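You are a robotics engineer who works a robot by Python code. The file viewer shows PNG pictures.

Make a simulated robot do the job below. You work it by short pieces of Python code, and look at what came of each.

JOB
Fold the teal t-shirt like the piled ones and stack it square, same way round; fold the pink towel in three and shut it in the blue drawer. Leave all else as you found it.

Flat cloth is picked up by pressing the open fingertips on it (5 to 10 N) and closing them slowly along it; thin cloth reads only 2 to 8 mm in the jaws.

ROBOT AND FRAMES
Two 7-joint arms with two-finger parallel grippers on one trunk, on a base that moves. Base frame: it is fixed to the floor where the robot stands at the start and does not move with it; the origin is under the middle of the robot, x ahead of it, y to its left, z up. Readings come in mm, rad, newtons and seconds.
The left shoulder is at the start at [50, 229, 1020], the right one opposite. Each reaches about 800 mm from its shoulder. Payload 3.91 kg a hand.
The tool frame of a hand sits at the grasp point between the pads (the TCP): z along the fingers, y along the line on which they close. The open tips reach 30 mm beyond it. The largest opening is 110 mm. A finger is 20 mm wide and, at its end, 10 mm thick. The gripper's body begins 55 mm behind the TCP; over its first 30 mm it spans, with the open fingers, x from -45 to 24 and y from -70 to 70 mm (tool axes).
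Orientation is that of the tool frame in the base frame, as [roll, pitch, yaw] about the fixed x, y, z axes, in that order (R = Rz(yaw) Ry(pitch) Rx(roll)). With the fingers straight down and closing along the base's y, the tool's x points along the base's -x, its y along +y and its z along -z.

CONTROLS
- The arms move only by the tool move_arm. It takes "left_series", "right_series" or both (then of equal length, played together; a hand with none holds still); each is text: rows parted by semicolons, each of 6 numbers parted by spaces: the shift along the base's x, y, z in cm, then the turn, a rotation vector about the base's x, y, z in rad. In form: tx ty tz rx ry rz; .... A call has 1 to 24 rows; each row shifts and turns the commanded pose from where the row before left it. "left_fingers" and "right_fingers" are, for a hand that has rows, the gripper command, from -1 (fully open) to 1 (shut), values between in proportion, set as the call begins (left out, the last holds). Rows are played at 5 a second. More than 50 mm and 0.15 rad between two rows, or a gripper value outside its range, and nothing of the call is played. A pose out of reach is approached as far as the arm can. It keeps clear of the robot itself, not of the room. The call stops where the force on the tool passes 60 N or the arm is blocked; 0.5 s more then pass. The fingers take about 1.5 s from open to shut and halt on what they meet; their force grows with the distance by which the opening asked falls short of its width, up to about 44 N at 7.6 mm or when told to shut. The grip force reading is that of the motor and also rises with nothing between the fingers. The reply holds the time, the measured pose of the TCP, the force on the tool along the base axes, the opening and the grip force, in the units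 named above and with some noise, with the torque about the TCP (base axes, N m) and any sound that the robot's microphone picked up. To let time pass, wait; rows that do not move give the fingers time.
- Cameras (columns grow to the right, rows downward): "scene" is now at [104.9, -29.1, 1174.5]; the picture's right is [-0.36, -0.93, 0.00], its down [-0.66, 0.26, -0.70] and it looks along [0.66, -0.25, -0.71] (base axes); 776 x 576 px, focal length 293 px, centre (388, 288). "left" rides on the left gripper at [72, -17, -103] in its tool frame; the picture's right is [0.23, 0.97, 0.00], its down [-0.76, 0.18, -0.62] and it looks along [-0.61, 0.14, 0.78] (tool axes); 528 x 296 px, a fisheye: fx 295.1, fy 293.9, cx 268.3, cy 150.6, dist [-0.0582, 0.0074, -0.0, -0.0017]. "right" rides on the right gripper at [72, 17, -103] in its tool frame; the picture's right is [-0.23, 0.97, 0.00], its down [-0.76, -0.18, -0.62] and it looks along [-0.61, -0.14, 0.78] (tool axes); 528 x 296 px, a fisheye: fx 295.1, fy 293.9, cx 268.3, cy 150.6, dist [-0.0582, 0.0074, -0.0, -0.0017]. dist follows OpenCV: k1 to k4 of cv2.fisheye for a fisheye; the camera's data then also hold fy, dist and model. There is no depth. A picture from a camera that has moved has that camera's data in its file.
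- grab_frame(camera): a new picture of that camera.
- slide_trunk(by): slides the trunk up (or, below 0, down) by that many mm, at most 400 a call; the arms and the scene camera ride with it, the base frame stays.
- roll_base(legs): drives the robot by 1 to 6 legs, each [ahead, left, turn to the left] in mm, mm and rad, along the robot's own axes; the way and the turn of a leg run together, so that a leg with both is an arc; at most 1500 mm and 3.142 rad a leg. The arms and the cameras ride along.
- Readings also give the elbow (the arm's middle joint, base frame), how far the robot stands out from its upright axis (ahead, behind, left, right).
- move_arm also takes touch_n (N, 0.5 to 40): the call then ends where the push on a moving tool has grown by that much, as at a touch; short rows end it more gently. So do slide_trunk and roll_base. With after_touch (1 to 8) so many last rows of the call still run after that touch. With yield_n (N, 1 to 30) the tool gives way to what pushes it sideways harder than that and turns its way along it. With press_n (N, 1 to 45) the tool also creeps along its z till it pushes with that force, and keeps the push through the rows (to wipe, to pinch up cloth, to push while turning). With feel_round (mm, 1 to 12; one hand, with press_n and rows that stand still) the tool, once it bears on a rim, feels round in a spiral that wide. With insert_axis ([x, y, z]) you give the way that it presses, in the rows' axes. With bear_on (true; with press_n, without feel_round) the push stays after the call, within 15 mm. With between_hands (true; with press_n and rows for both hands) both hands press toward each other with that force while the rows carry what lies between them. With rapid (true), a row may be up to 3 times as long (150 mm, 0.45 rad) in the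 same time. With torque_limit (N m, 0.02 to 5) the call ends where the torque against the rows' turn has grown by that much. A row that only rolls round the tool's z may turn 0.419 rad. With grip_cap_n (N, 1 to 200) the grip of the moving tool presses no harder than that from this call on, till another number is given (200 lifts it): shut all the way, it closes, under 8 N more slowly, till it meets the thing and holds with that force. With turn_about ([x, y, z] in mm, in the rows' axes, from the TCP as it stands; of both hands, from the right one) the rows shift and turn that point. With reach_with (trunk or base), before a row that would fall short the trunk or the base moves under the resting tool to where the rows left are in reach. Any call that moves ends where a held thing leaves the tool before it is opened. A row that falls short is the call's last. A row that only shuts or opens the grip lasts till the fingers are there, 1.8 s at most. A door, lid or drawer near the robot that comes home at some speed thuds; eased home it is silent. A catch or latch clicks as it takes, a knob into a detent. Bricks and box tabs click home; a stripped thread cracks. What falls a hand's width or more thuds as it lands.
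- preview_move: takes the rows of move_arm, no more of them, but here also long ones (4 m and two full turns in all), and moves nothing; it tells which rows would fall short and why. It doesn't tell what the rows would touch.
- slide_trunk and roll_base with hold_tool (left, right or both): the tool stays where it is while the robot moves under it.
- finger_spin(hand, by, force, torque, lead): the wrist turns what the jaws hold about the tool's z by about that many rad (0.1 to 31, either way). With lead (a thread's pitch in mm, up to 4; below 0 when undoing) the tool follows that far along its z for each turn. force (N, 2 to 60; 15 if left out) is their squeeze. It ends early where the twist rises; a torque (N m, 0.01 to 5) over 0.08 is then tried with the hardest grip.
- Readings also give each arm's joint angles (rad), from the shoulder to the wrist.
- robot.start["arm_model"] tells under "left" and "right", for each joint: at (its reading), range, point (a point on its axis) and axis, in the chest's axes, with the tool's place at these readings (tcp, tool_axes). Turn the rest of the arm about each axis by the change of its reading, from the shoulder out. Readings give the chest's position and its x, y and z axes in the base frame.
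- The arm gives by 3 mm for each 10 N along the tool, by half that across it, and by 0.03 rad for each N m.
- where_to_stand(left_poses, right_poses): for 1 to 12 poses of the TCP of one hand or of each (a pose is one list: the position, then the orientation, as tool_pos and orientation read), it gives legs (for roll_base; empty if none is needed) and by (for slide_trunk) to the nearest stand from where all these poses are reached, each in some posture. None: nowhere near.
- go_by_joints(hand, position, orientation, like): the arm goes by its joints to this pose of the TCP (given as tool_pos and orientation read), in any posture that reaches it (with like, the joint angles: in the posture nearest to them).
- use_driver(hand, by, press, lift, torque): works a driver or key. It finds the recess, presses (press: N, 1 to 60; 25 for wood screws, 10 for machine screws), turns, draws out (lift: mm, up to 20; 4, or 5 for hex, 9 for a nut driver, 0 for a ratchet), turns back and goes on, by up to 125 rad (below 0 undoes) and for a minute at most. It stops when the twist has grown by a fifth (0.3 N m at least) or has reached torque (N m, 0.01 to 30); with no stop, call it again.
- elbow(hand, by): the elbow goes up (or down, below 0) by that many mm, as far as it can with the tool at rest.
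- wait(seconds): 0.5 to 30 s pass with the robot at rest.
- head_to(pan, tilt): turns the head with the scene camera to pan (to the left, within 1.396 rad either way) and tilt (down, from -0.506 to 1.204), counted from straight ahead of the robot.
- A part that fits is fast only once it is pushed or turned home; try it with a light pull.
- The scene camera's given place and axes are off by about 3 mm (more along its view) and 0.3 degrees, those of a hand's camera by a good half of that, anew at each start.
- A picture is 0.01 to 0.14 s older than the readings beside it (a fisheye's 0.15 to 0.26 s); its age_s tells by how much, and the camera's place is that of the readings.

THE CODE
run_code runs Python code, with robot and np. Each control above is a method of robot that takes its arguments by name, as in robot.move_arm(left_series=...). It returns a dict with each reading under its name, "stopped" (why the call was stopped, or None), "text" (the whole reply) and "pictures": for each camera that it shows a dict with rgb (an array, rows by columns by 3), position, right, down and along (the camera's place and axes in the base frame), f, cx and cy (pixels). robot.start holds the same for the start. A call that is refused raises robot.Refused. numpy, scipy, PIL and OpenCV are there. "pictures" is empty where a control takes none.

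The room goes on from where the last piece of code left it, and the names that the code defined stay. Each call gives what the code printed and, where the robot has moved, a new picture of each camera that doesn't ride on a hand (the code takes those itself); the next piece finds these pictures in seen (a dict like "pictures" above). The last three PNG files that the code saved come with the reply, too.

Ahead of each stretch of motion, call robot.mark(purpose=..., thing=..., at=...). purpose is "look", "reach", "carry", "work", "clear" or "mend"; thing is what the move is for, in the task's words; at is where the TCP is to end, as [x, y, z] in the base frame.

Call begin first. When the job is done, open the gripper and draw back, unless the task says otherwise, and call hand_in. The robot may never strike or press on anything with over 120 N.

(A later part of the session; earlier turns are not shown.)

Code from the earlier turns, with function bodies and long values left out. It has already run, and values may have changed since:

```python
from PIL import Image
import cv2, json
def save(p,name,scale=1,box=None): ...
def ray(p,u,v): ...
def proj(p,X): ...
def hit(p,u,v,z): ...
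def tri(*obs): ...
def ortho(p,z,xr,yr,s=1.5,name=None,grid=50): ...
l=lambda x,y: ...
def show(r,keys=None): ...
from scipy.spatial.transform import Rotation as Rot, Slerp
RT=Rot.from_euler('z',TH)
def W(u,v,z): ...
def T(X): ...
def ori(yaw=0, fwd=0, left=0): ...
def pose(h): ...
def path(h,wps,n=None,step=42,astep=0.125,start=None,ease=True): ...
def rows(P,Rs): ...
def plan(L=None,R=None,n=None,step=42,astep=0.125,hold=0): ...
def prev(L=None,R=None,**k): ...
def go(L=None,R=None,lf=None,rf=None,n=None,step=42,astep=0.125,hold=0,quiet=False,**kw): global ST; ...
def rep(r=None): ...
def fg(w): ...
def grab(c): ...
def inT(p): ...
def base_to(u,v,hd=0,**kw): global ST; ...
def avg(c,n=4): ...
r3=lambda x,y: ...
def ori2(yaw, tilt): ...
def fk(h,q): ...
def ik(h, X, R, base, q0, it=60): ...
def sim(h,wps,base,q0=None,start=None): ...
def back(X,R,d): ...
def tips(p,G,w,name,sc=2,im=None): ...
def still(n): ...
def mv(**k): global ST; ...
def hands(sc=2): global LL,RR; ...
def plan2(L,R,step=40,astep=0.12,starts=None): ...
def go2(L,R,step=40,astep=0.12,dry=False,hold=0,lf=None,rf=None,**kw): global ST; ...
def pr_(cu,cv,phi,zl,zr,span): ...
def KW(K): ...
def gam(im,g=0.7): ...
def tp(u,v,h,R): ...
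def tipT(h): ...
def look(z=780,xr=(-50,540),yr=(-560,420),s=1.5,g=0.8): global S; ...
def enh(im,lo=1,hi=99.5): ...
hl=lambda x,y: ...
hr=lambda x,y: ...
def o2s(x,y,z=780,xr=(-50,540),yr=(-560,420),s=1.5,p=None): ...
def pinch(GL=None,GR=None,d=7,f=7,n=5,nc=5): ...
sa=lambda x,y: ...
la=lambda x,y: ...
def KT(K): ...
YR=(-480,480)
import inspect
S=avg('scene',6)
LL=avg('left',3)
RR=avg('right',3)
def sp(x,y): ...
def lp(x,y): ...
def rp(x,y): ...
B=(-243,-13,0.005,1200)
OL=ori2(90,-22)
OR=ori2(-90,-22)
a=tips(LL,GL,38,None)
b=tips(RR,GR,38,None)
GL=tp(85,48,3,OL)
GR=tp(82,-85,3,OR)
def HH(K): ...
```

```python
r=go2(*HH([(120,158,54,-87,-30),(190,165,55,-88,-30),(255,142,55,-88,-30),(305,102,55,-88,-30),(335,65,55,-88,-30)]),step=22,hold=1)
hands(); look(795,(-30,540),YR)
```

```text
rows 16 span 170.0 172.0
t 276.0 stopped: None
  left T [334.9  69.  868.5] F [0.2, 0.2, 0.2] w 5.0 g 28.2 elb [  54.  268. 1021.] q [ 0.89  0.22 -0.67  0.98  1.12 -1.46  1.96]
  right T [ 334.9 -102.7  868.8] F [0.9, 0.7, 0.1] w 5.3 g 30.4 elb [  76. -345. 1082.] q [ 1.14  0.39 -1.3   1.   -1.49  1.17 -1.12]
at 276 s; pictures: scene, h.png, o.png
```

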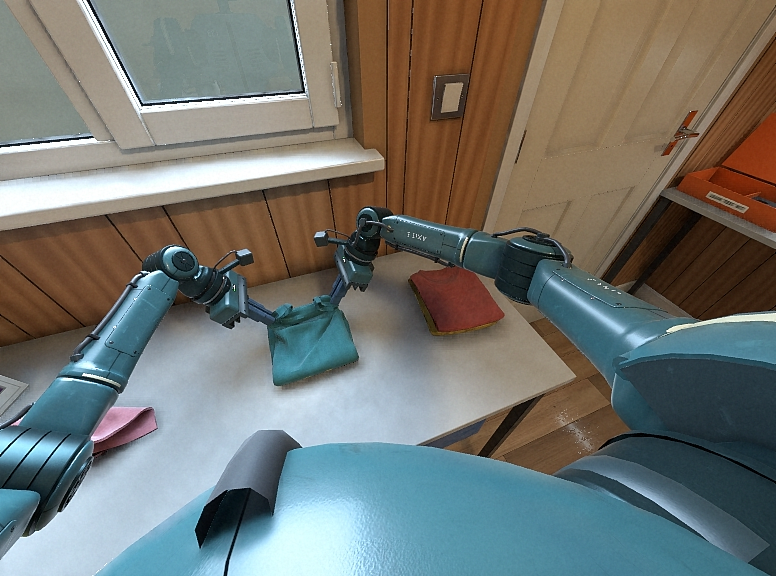

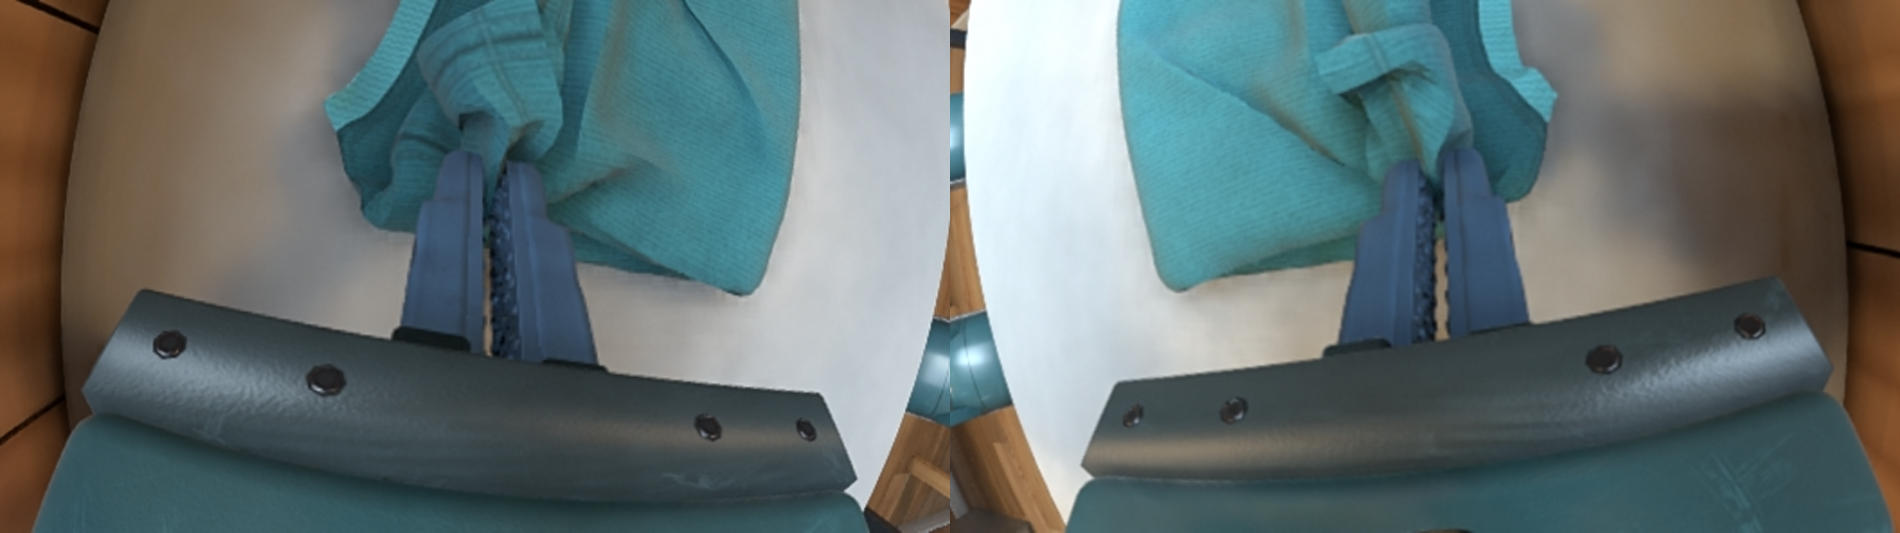

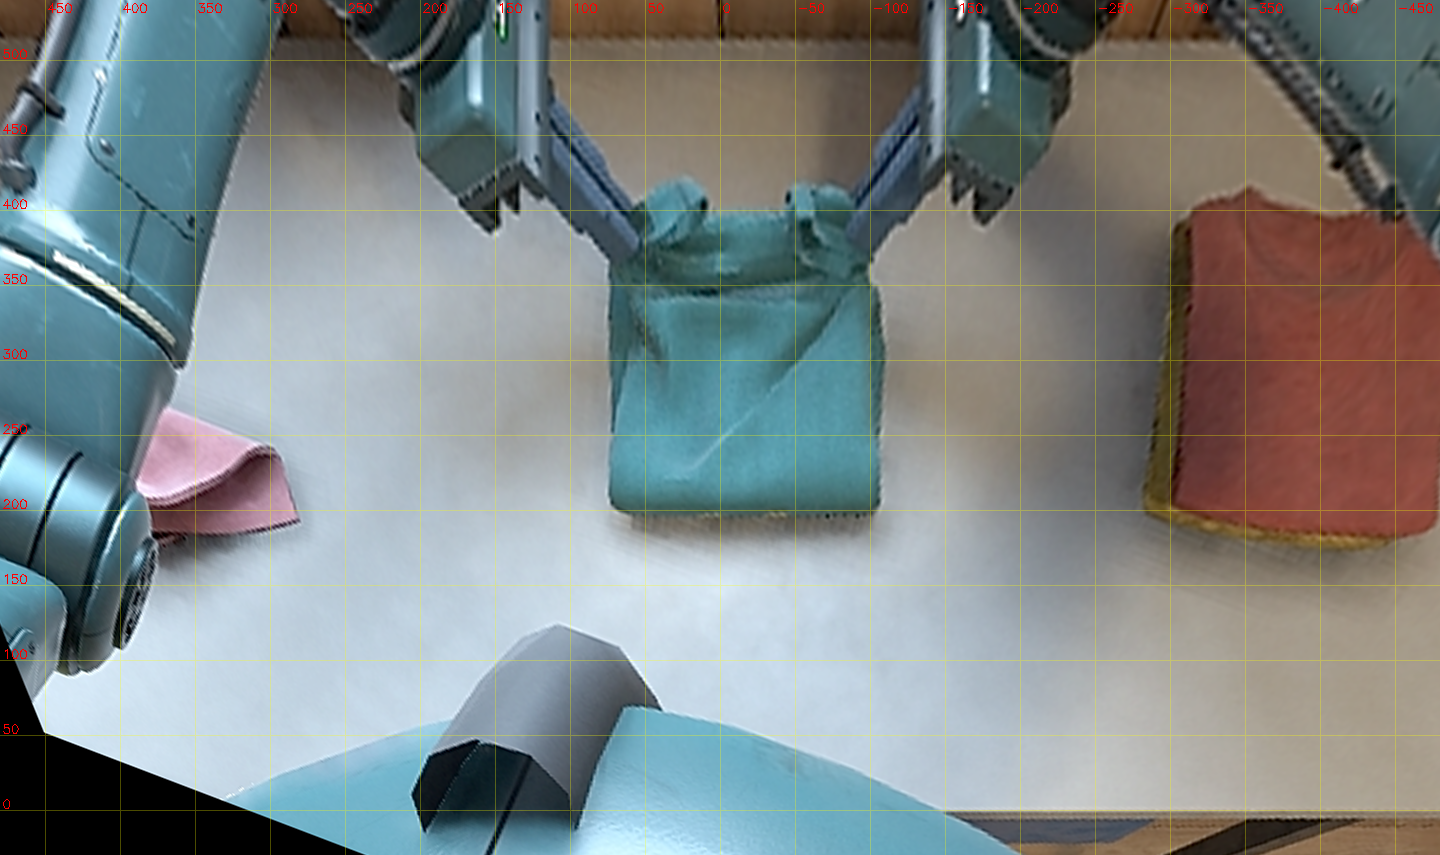

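```python
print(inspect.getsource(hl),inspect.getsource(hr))
for n,o,z in (('Lpeak',hl(325,100),790),('Lsh',hl(365,222),790),('Rpeak',hr(1556,95),790),('Rsh',hr(1520,200),790),('foldL',hl(755,292),795),('foldR',hr(1168,290),795),('foldLmid',hl(800,50),797),('foldRmid',hr(1118,50),797)):
    print(n,T(hit(*o,z)).round())
a=cv2.resize(gam(S['rgb'],0.8)[280:400,250:380],None,fx=7,fy=7,interpolation=cv2.INTER_CUBIC)
Image.fromarray(a).save('s.png')
```

```text
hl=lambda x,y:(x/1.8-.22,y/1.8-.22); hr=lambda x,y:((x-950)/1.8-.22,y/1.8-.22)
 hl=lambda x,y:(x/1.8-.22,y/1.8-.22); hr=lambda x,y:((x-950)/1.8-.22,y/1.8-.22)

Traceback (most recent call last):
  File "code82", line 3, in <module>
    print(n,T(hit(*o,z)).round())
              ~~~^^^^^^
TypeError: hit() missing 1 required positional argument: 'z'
at 276 s; pictures: none, as the robot has not moved
```

```python
def HL(x,y,z): return T(hit(LL,*hl(x,y),z)).round()
def HR(x,y,z): return T(hit(RR,*hr(x,y),z)).round()
print('Lpeak',HL(325,100,788),'Lsh',HL(365,222,788),'Rpeak',HR(1556,95,788),'Rsh',HR(1520,200,788),'foldL',HL(755,292,795),'foldR',HR(1168,290,795),HL(800,50,797),HR(1118,50,797))
a=cv2.resize(gam(S['rgb'],0.8)[280:400,250:380],None,fx=7,fy=7,interpolation=cv2.INTER_CUBIC)
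Image.fromarray(a).save('s.png')
```

```text
Lpeak [397.  30. 788.] Lsh [371.  75. 788.] Rpeak [384. -60. 788.] Rsh [361. -99. 788.] foldL [196.  71. 795.] foldR [ 201. -106.  795.] [192. -52. 797.] [194.  16. 797.]
at 276 s; pictures: s.png
```

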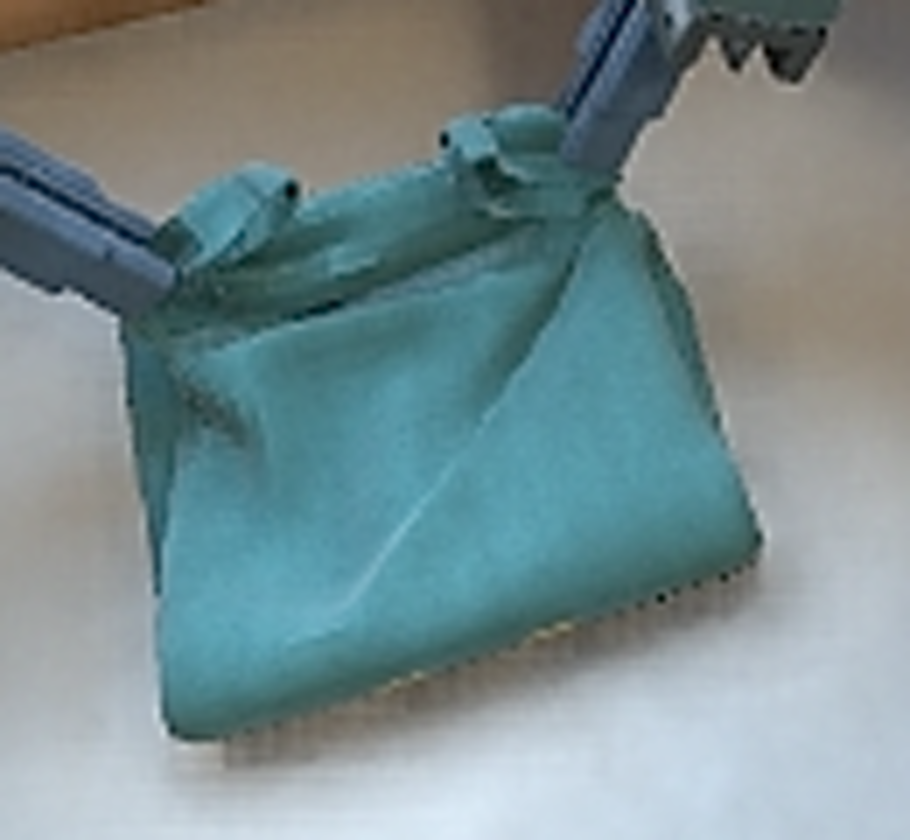

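```python
r=go2(*HH([(305,88,56,-89,-30),(292,78,56,-89,-30),(296,58,56,-89,-30)]),step=12,hold=1)
hands(); look(795,(-30,540),YR)
```

```text
rows 8 span 172.0 174.0
t 277.9 stopped: None
  left T [295.4  70.5 862.8] F [0.1, 0.0, 0.5] w 5.0 g 28.5 elb [ 26. 295. 998.] q [ 0.77  0.3  -0.68  1.22  1.12 -1.47  2.07]
  right T [ 296.1 -102.9  861.9] F [0.9, 0.7, 0.2] w 5.3 g 30.2 elb [  59. -376. 1075.] q [ 1.09  0.5  -1.32  1.22 -1.52  1.12 -1.01]
at 283 s; pictures: scene, h.png, o.png
```

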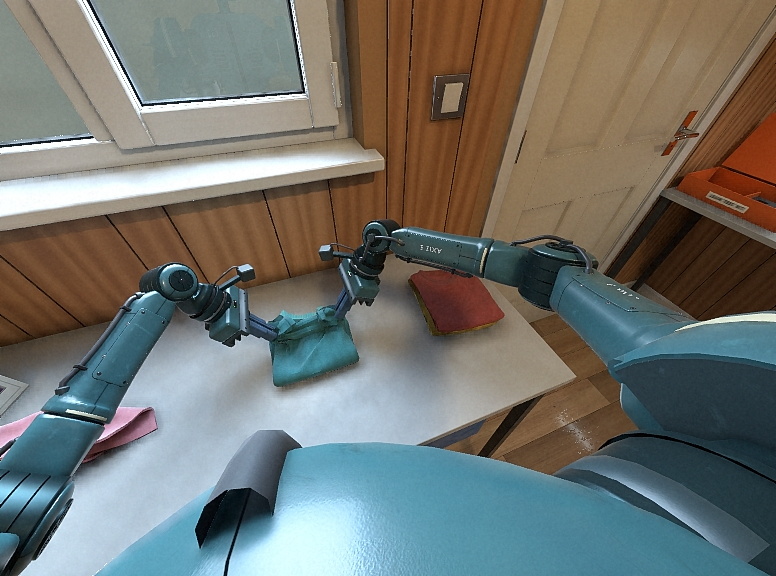

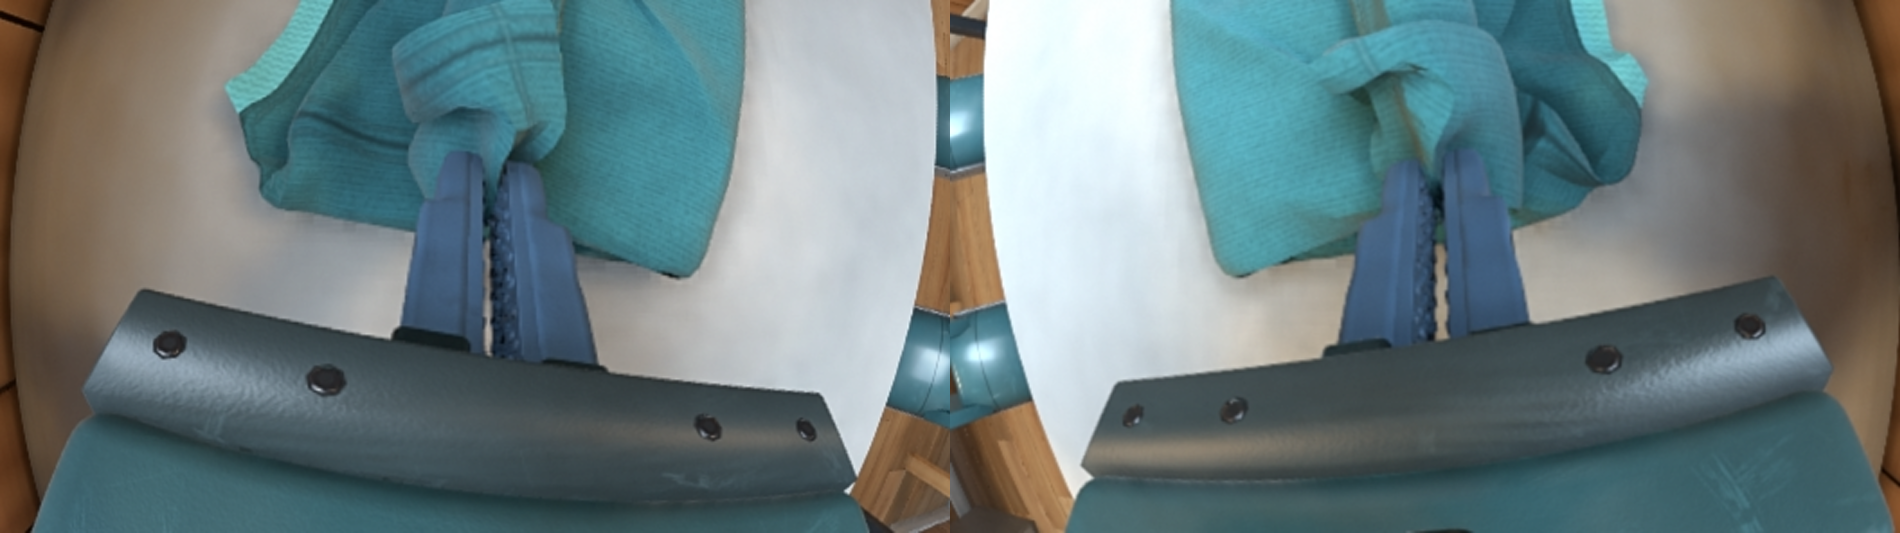

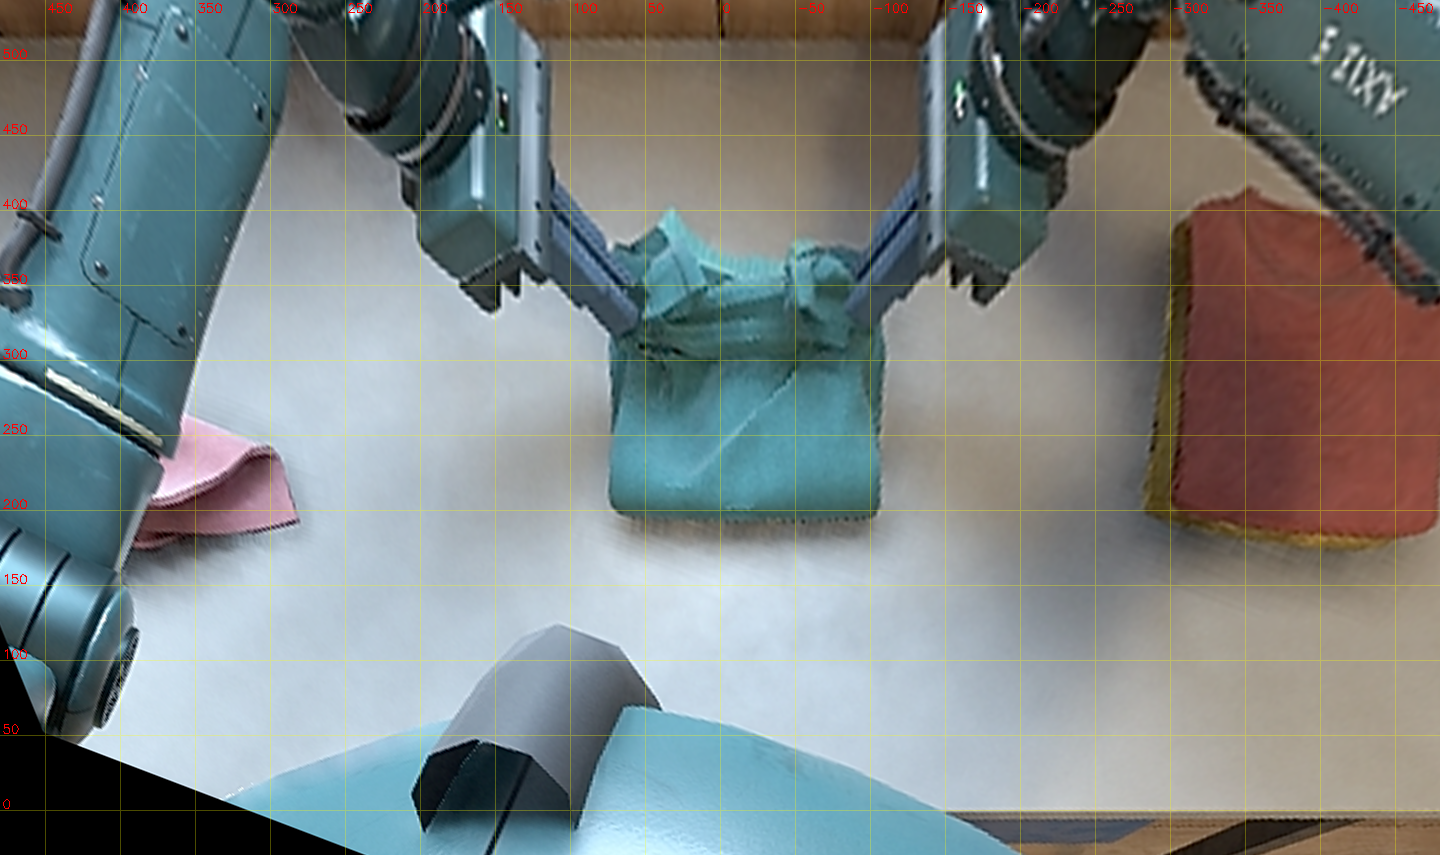

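```python
def RV(th,R): return RT*Rot.from_euler('y',np.radians(th))*RT.inv()*R
def H2(K,vl=56,vr=-89): return [tp(u,vl,h,RV(th,ori2(90,t))) for u,h,t,th in K],[tp(u,vr,h,RV(th,ori2(-90,t))) for u,h,t,th in K]
K1=[(285,100,-30,3),(215,158,-30,10),(110,165,-32,22),(20,148,-34,33),(-50,135,-35,40)]
K2=[(10,150,-35,44),(75,150,-35,48),(140,125,-36,50),(185,90,-38,52),(210,55,-38,52)]
L_,R_=H2(K1+K2)
sim('left',L_,B); sim('right',R_,B)
go2(L_,R_,dry=True)
```

```text
left [286.  70. 904.] err (0, 0) q [ 0.82  0.31 -0.67  1.3   1.16 -1.59  2.17] elb [  34.  301. 1007.] wr [ 295.  166. 1068.]
left [219.  71. 962.] err (0, 0) q [ 0.77  0.38 -0.61  1.61  1.29 -1.79  2.45] elb [  21.  321. 1002.] wr [ 248.  166. 1124.]
left [119.  71. 967.] err (0, 0) q [ 0.59  0.44 -0.54  1.91  1.45 -1.88  2.72] elb [-23. 341. 972.] wr [ 180.  172. 1116.]
left [ 33.  72. 947.] err (0, 0) q [ 0.36  0.51 -0.51  2.1   1.54 -1.85  2.87] elb [-83. 359. 947.] wr [ 119.  178. 1079.]
left [-35.  73. 932.] err (0, 0) q [ 0.16  0.56 -0.51  2.24  1.56 -1.79  2.93] elb [-136.  374.  939.] wr [  65.  182. 1051.]
left [ 27.  73. 946.] err (0, 0) q [ 0.34  0.49 -0.51  2.01  1.66 -1.88  2.93] elb [-84. 353. 944.] wr [ 135.  182. 1058.]
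left [ 93.  73. 945.] err (0, 0) q [ 0.52  0.4  -0.53  1.71  1.7  -1.96  2.86] elb [-37. 329. 957.] wr [ 208.  182. 1049.]
left [158.  73. 919.] err (0, 0) q [ 0.68  0.34 -0.61  1.33  1.67 -1.96  2.66] elb [  4. 309. 980.] wr [ 276.  185. 1018.]
left [203.  74. 883.] err (0.1, 0.0) q [ 0.8   0.24 -0.65  0.94  1.61 -1.95  2.44] elb [ 34. 279. 999.] wr [321. 191. 975.]
left [228.  74. 848.] err (0.3, 0.0) q [ 0.93  0.12 -0.71  0.52  1.54 -1.92  2.18] elb [  62.  242. 1027.] wr [346. 191. 940.]
right [ 286. -104.  904.] err (0, 0) q [ 1.15  0.55 -1.3   1.32 -1.49  1.21 -0.91] elb [  61. -386. 1092.] wr [ 295. -198. 1068.]
right [ 219. -104.  962.] err (0, 0) q [ 1.19  0.68 -1.28  1.63 -1.4   1.32 -0.67] elb [  46. -421. 1111.] wr [ 248. -198. 1124.]
right [ 119. -104.  967.] err (0, 0) q [ 1.11  0.82 -1.27  1.92 -1.29  1.31 -0.47] elb [  13. -455. 1105.] wr [ 179. -205. 1116.]
right [  33. -105.  947.] err (0, 0) q [ 0.98  0.93 -1.31  2.11 -1.23  1.23 -0.38] elb [ -21. -477. 1092.] wr [ 119. -211. 1079.]
right [ -35. -106.  932.] err (0, 0) q [ 0.87  1.   -1.37  2.25 -1.26  1.14 -0.33] elb [ -48. -491. 1084.] wr [  65. -215. 1051.]
right [  27. -106.  946.] err (0, 0) q [ 0.95  0.9  -1.32  2.03 -1.09  1.29 -0.39] elb [ -19. -472. 1083.] wr [ 134. -215. 1058.]
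right [  93. -106.  945.] err (0, 0) q [ 1.01  0.76 -1.3   1.72 -0.99  1.44 -0.48] elb [  13. -441. 1078.] wr [ 208. -215. 1049.]
right [ 158. -106.  919.] err (0, 0) q [ 1.04  0.6  -1.3   1.34 -0.97  1.57 -0.63] elb [  41. -399. 1069.] wr [ 276. -218. 1018.]
right [ 203. -107.  883.] err (0.1, 0.0) q [ 1.04  0.43 -1.31  0.96 -0.97  1.67 -0.8 ] elb [  62. -352. 1058.] wr [ 321. -224.  975.]
right [ 228. -107.  848.] err (0.2, 0.0) q [ 1.06  0.24 -1.34  0.56 -1.    1.76 -1.  ] elb [  77. -296. 1054.] wr [ 346. -224.  940.]
rows 18 span 173.0 181.0
every row is in reach
at 286 s; pictures: scene
```

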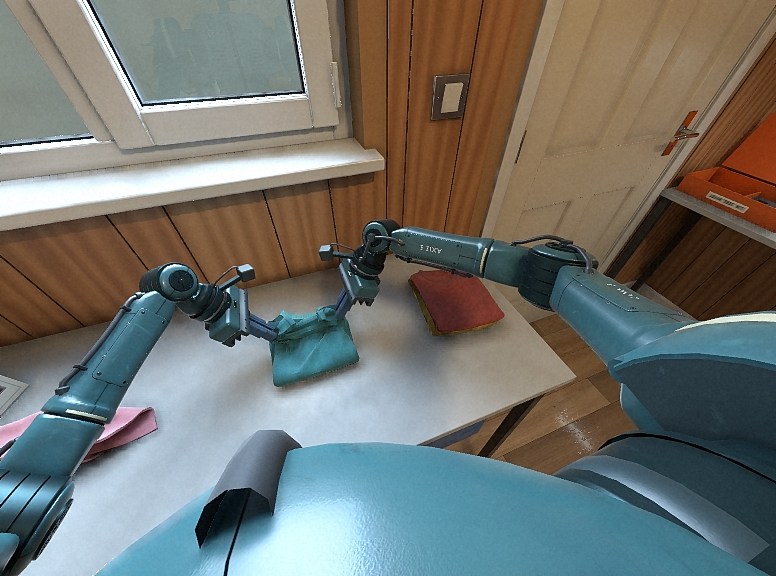

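```python
robot.mark(purpose='mend',thing='teal t-shirt',at=list(W(-20,-106,935)))
r=go2(*H2([(285,100,-30,3),(215,158,-30,10),(110,165,-32,22),(30,148,-34,32),(-25,135,-35,38)]),step=26,hold=1)
hands(); look(790,(-30,540),YR)
```

```text
rows 16 span 173.0 178.0
t 290.4 stopped: None
  left T [ -9.8  72.8 932.6] F [0.1, 0.0, 0.2] w 4.6 g 26.6 elb [-100.  404.  975.] q [ 0.33  0.7  -0.67  2.18  1.64 -1.63  2.88]
  right T [ -10.3 -106.2  933.4] F [0.8, -0.4, 0.1] w 5.0 g 28.9 elb [ -38. -488. 1085.] q [ 0.9   0.96 -1.35  2.19 -1.25  1.17 -0.35]
at 291 s; pictures: scene, h.png, o.png
```

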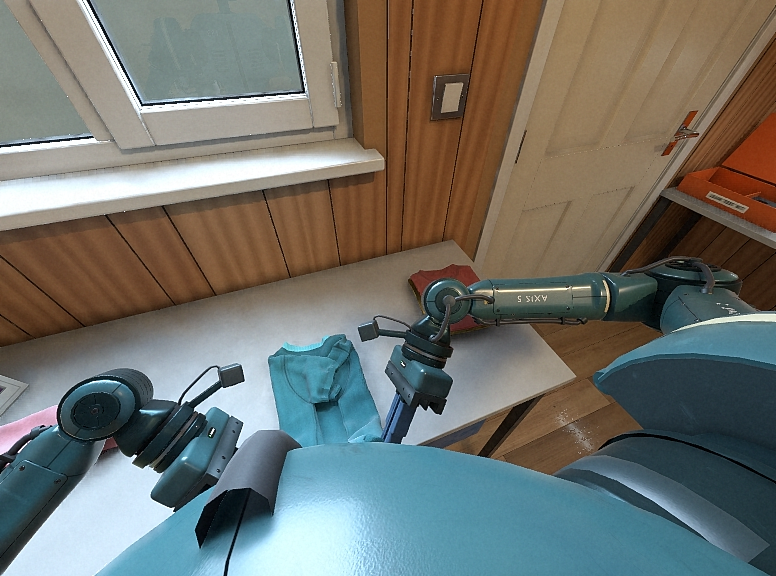

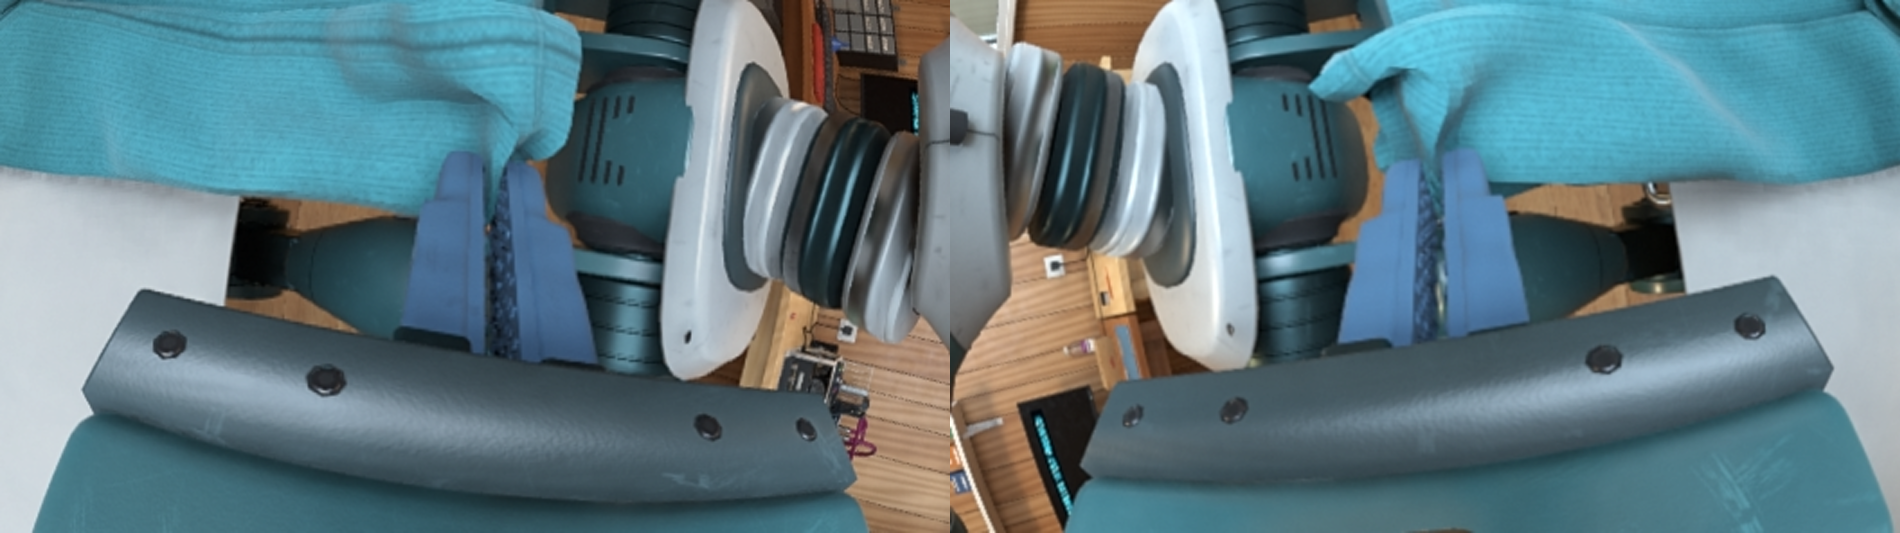

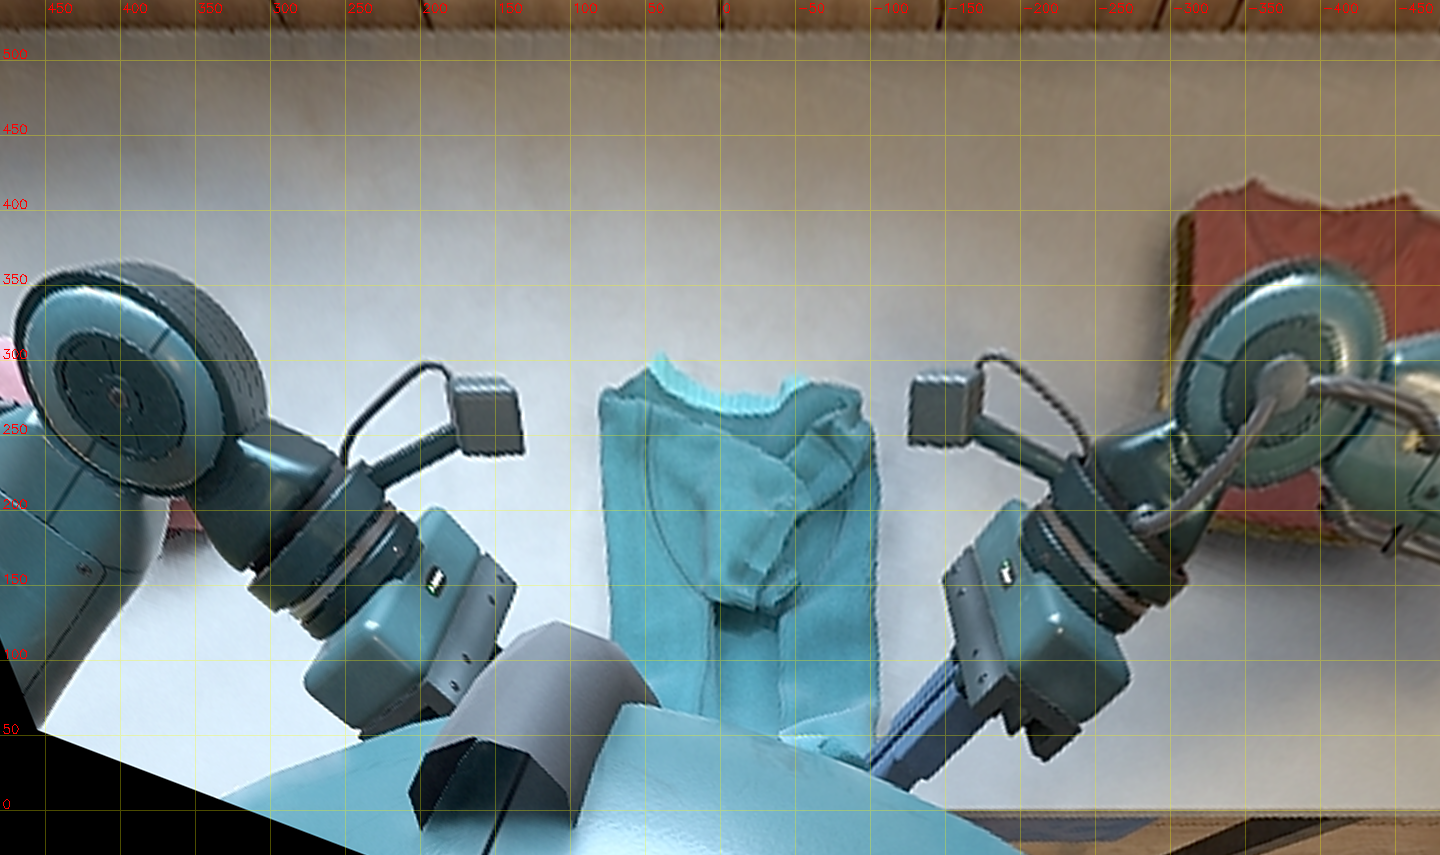

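```python
robot.mark(purpose='work',thing='teal t-shirt',at=list(W(220,-107,850)))
r=go2(*H2([(30,128,-35,43),(90,122,-35,48),(138,106,-37,50),(172,84,-38,52),(192,62,-38,54)]),step=20,hold=1)
hands(); look(795,(-30,540),YR)
```

```text
rows 14 span 178.0 181.0
t 294.5 stopped: None
  left T [210.3  74.6 854.4] F [-0.2, 0.0, 0.2] w 4.6 g 26.6 elb [  54.  273. 1025.] q [ 0.91  0.24 -0.95  0.7   1.82 -1.86  2.28]
  right T [ 210.4 -107.3  854.4] F [0.6, -0.6, 0.1] w 4.6 g 28.5 elb [  69. -322. 1052.] q [ 1.03  0.32 -1.34  0.73 -0.97  1.72 -0.91]
at 297 s; pictures: scene, h.png, o.png
```

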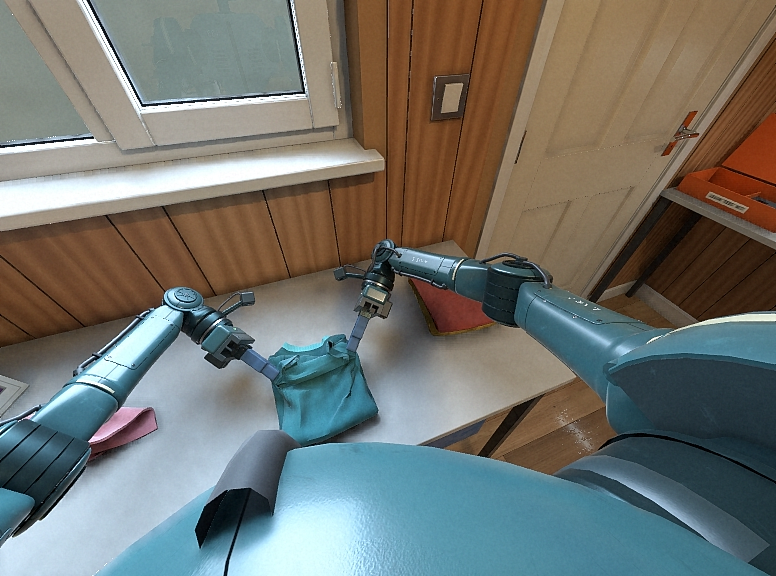

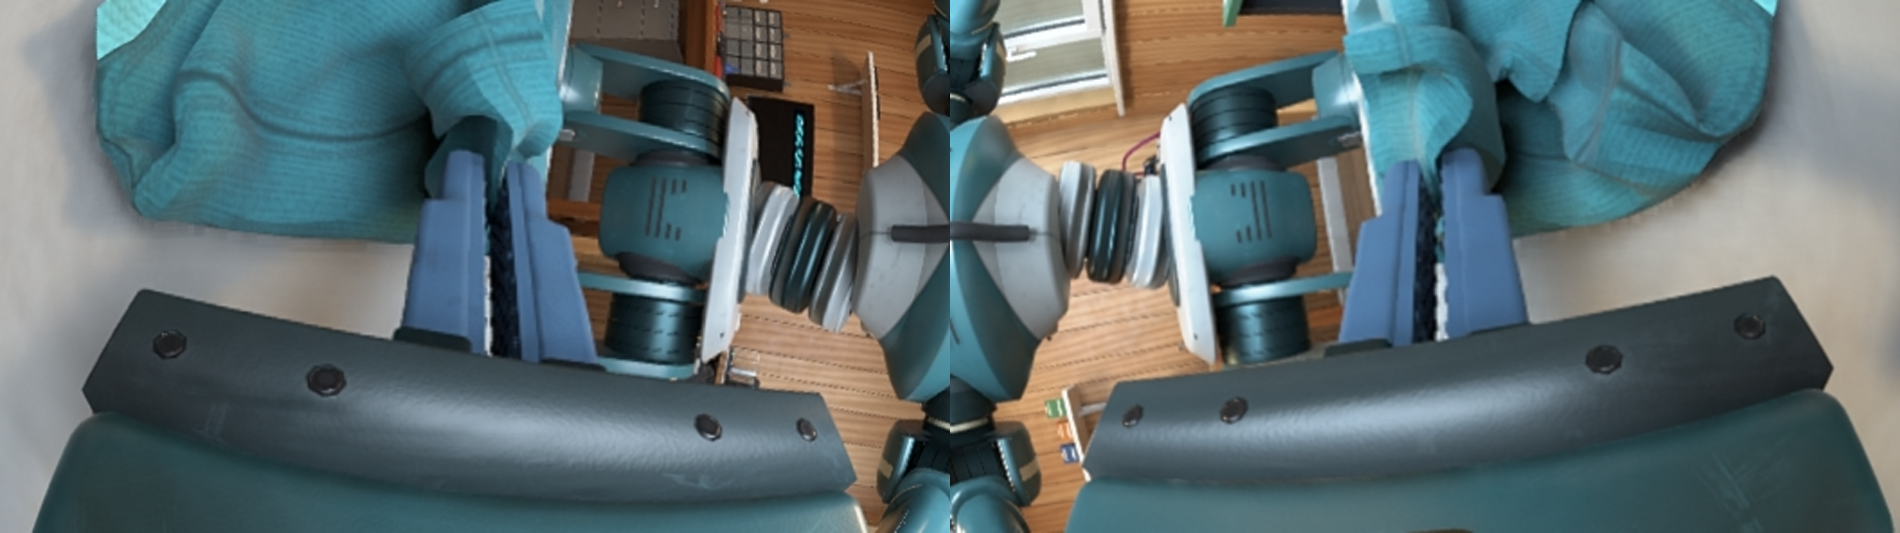

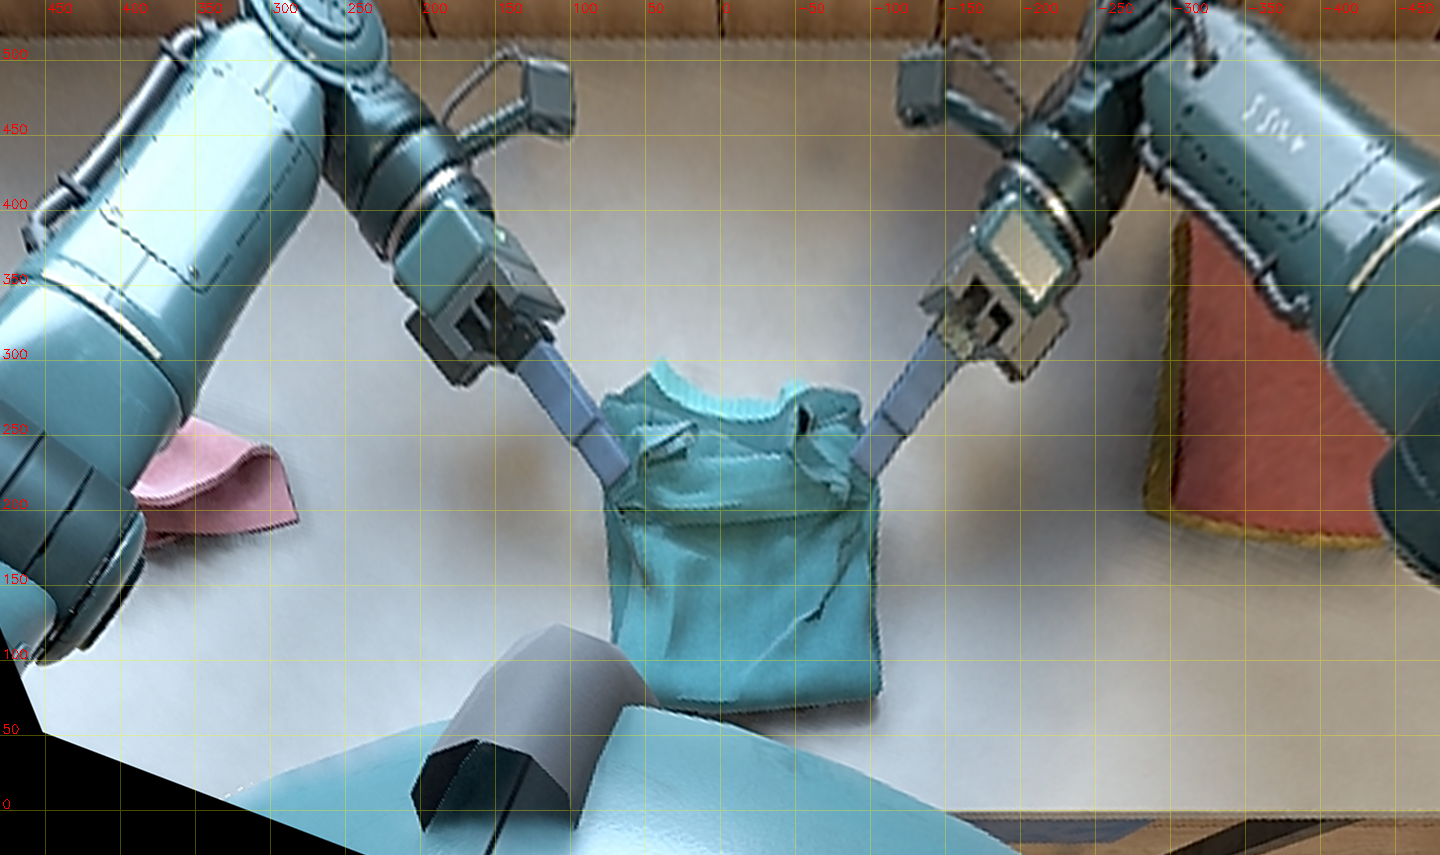

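```python
r=go2(*H2([(211,56,-38,55)]),step=10,hold=0)
robot.mark(purpose='clear',thing='teal t-shirt',at=list(W(230,-160,890)))
mv(left_series=still(3),right_series=still(3),left_fingers=fg(34),right_fingers=fg(34))
look(795,(-30,540),YR); Image.open('o.png').crop((450,300,1050,820)).save('o1.png')
L1,R1=H2([(228,70,-38,50)],vl=80,vr=-113); L2,R2=H2([(215,105,-34,25)],vl=125,vr=-158)
r=go2(L1+L2,R1+R2,step=20)
hands(); look(795,(-30,540),YR)
```

```text
rows 3 span 181.0 182.0
t 298.2 stopped: None
  left T [228.9  74.3 848.5] F [0.0, 0.3, 0.3] w 4.6 g 26.8 elb [  75.  232. 1048.] q [ 1.01  0.11 -0.97  0.36  1.78 -1.9   2.12]
  right T [ 230.  -106.3  847.9] F [0.5, -0.8, 0.1] w 4.6 g 28.4 elb [  83. -259. 1061.] q [ 1.08  0.11 -1.37  0.31 -1.    1.86 -1.07]
t 299.3 stopped: None
  left T [229.   74.4 848.5] F [0.0, 0.4, 0.3] w 33.7 g 0.1 elb [  75.  231. 1048.] q [ 1.01  0.11 -0.97  0.36  1.78 -1.9   2.12]
  right T [ 229.8 -106.3  847.9] F [0.6, -1.0, 0.2] w 33.7 g 0.0 elb [  83. -265. 1059.] q [ 1.08  0.13 -1.36  0.34 -0.99  1.84 -1.05]
rows 6 span 181.0 315.0
t 301.1 stopped: None
  left T [225.  141.6 905.1] F [0.0, 0.6, 0.3] w 33.7 g 0.1 elb [  20.  375. 1045.] q [ 0.9   0.6  -0.92  1.29  1.7  -1.66  2.25]
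  right T [ 225.6 -174.1  906.2] F [0.7, -0.8, 0.2] w 33.7 g 0.0 elb [  35. -429. 1098.] q [ 1.12  0.7  -1.33  1.31 -1.16  1.44 -0.95]
at 301 s; pictures: scene, o1.png, h.png, o.png
```

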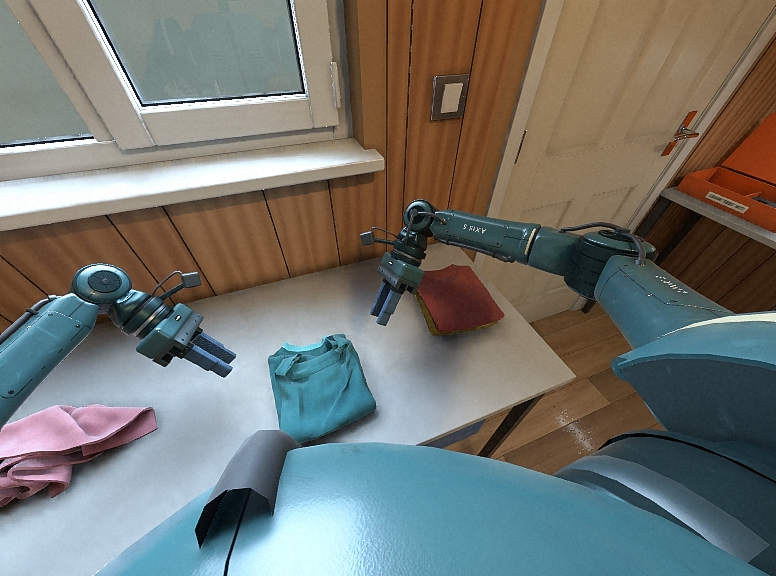

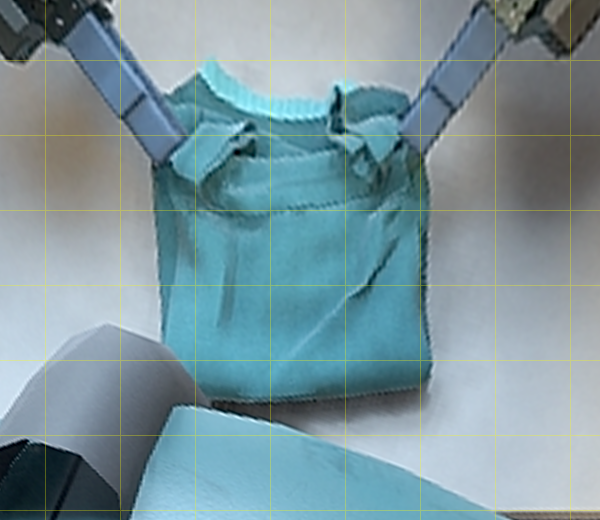

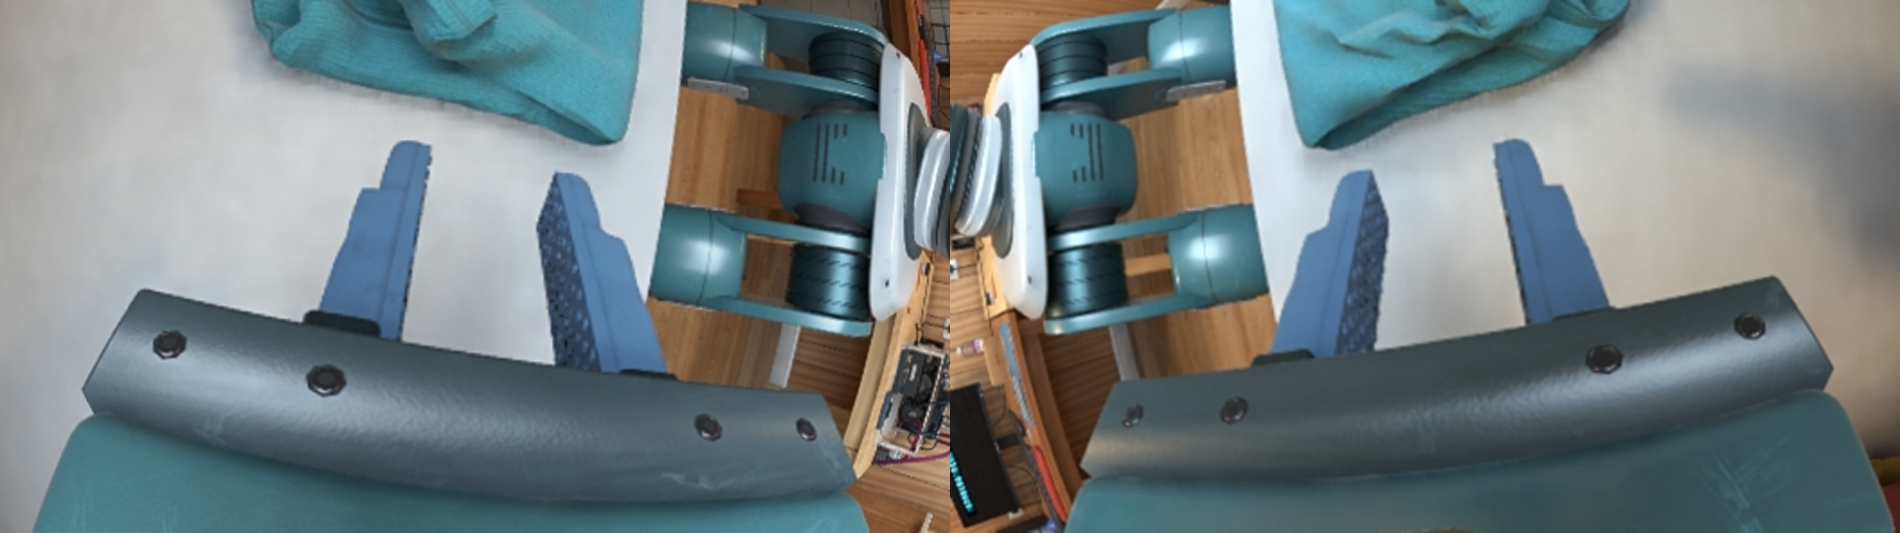

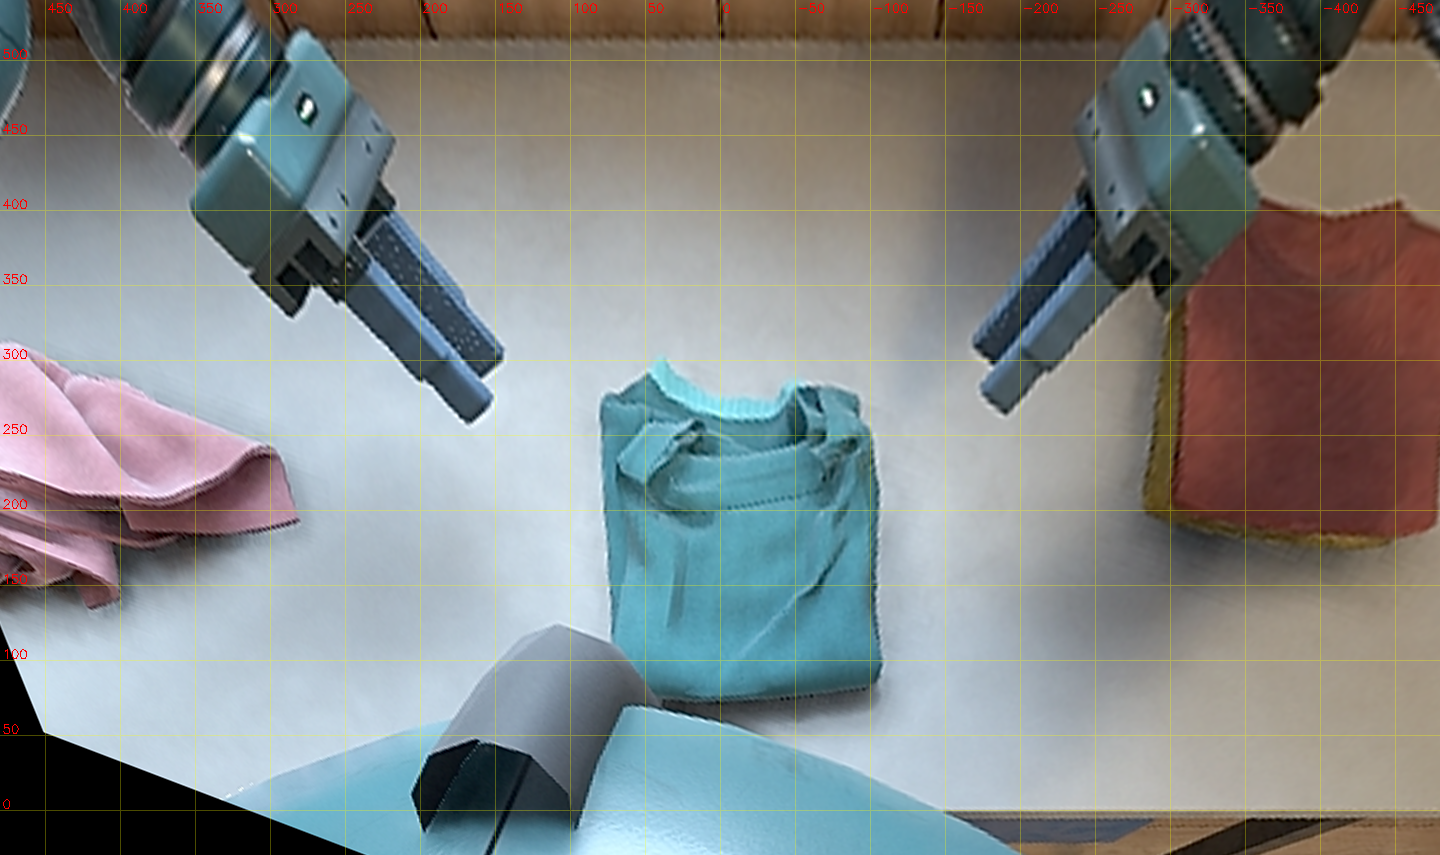

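```python
S=avg('scene',10)
a=cv2.resize(gam(S['rgb'],0.8)[320:450,255:390],None,fx=8,fy=8,interpolation=cv2.INTER_CUBIC)
Image.fromarray(a).save('s.png')
```

```text
at 301 s; pictures: s.png
```

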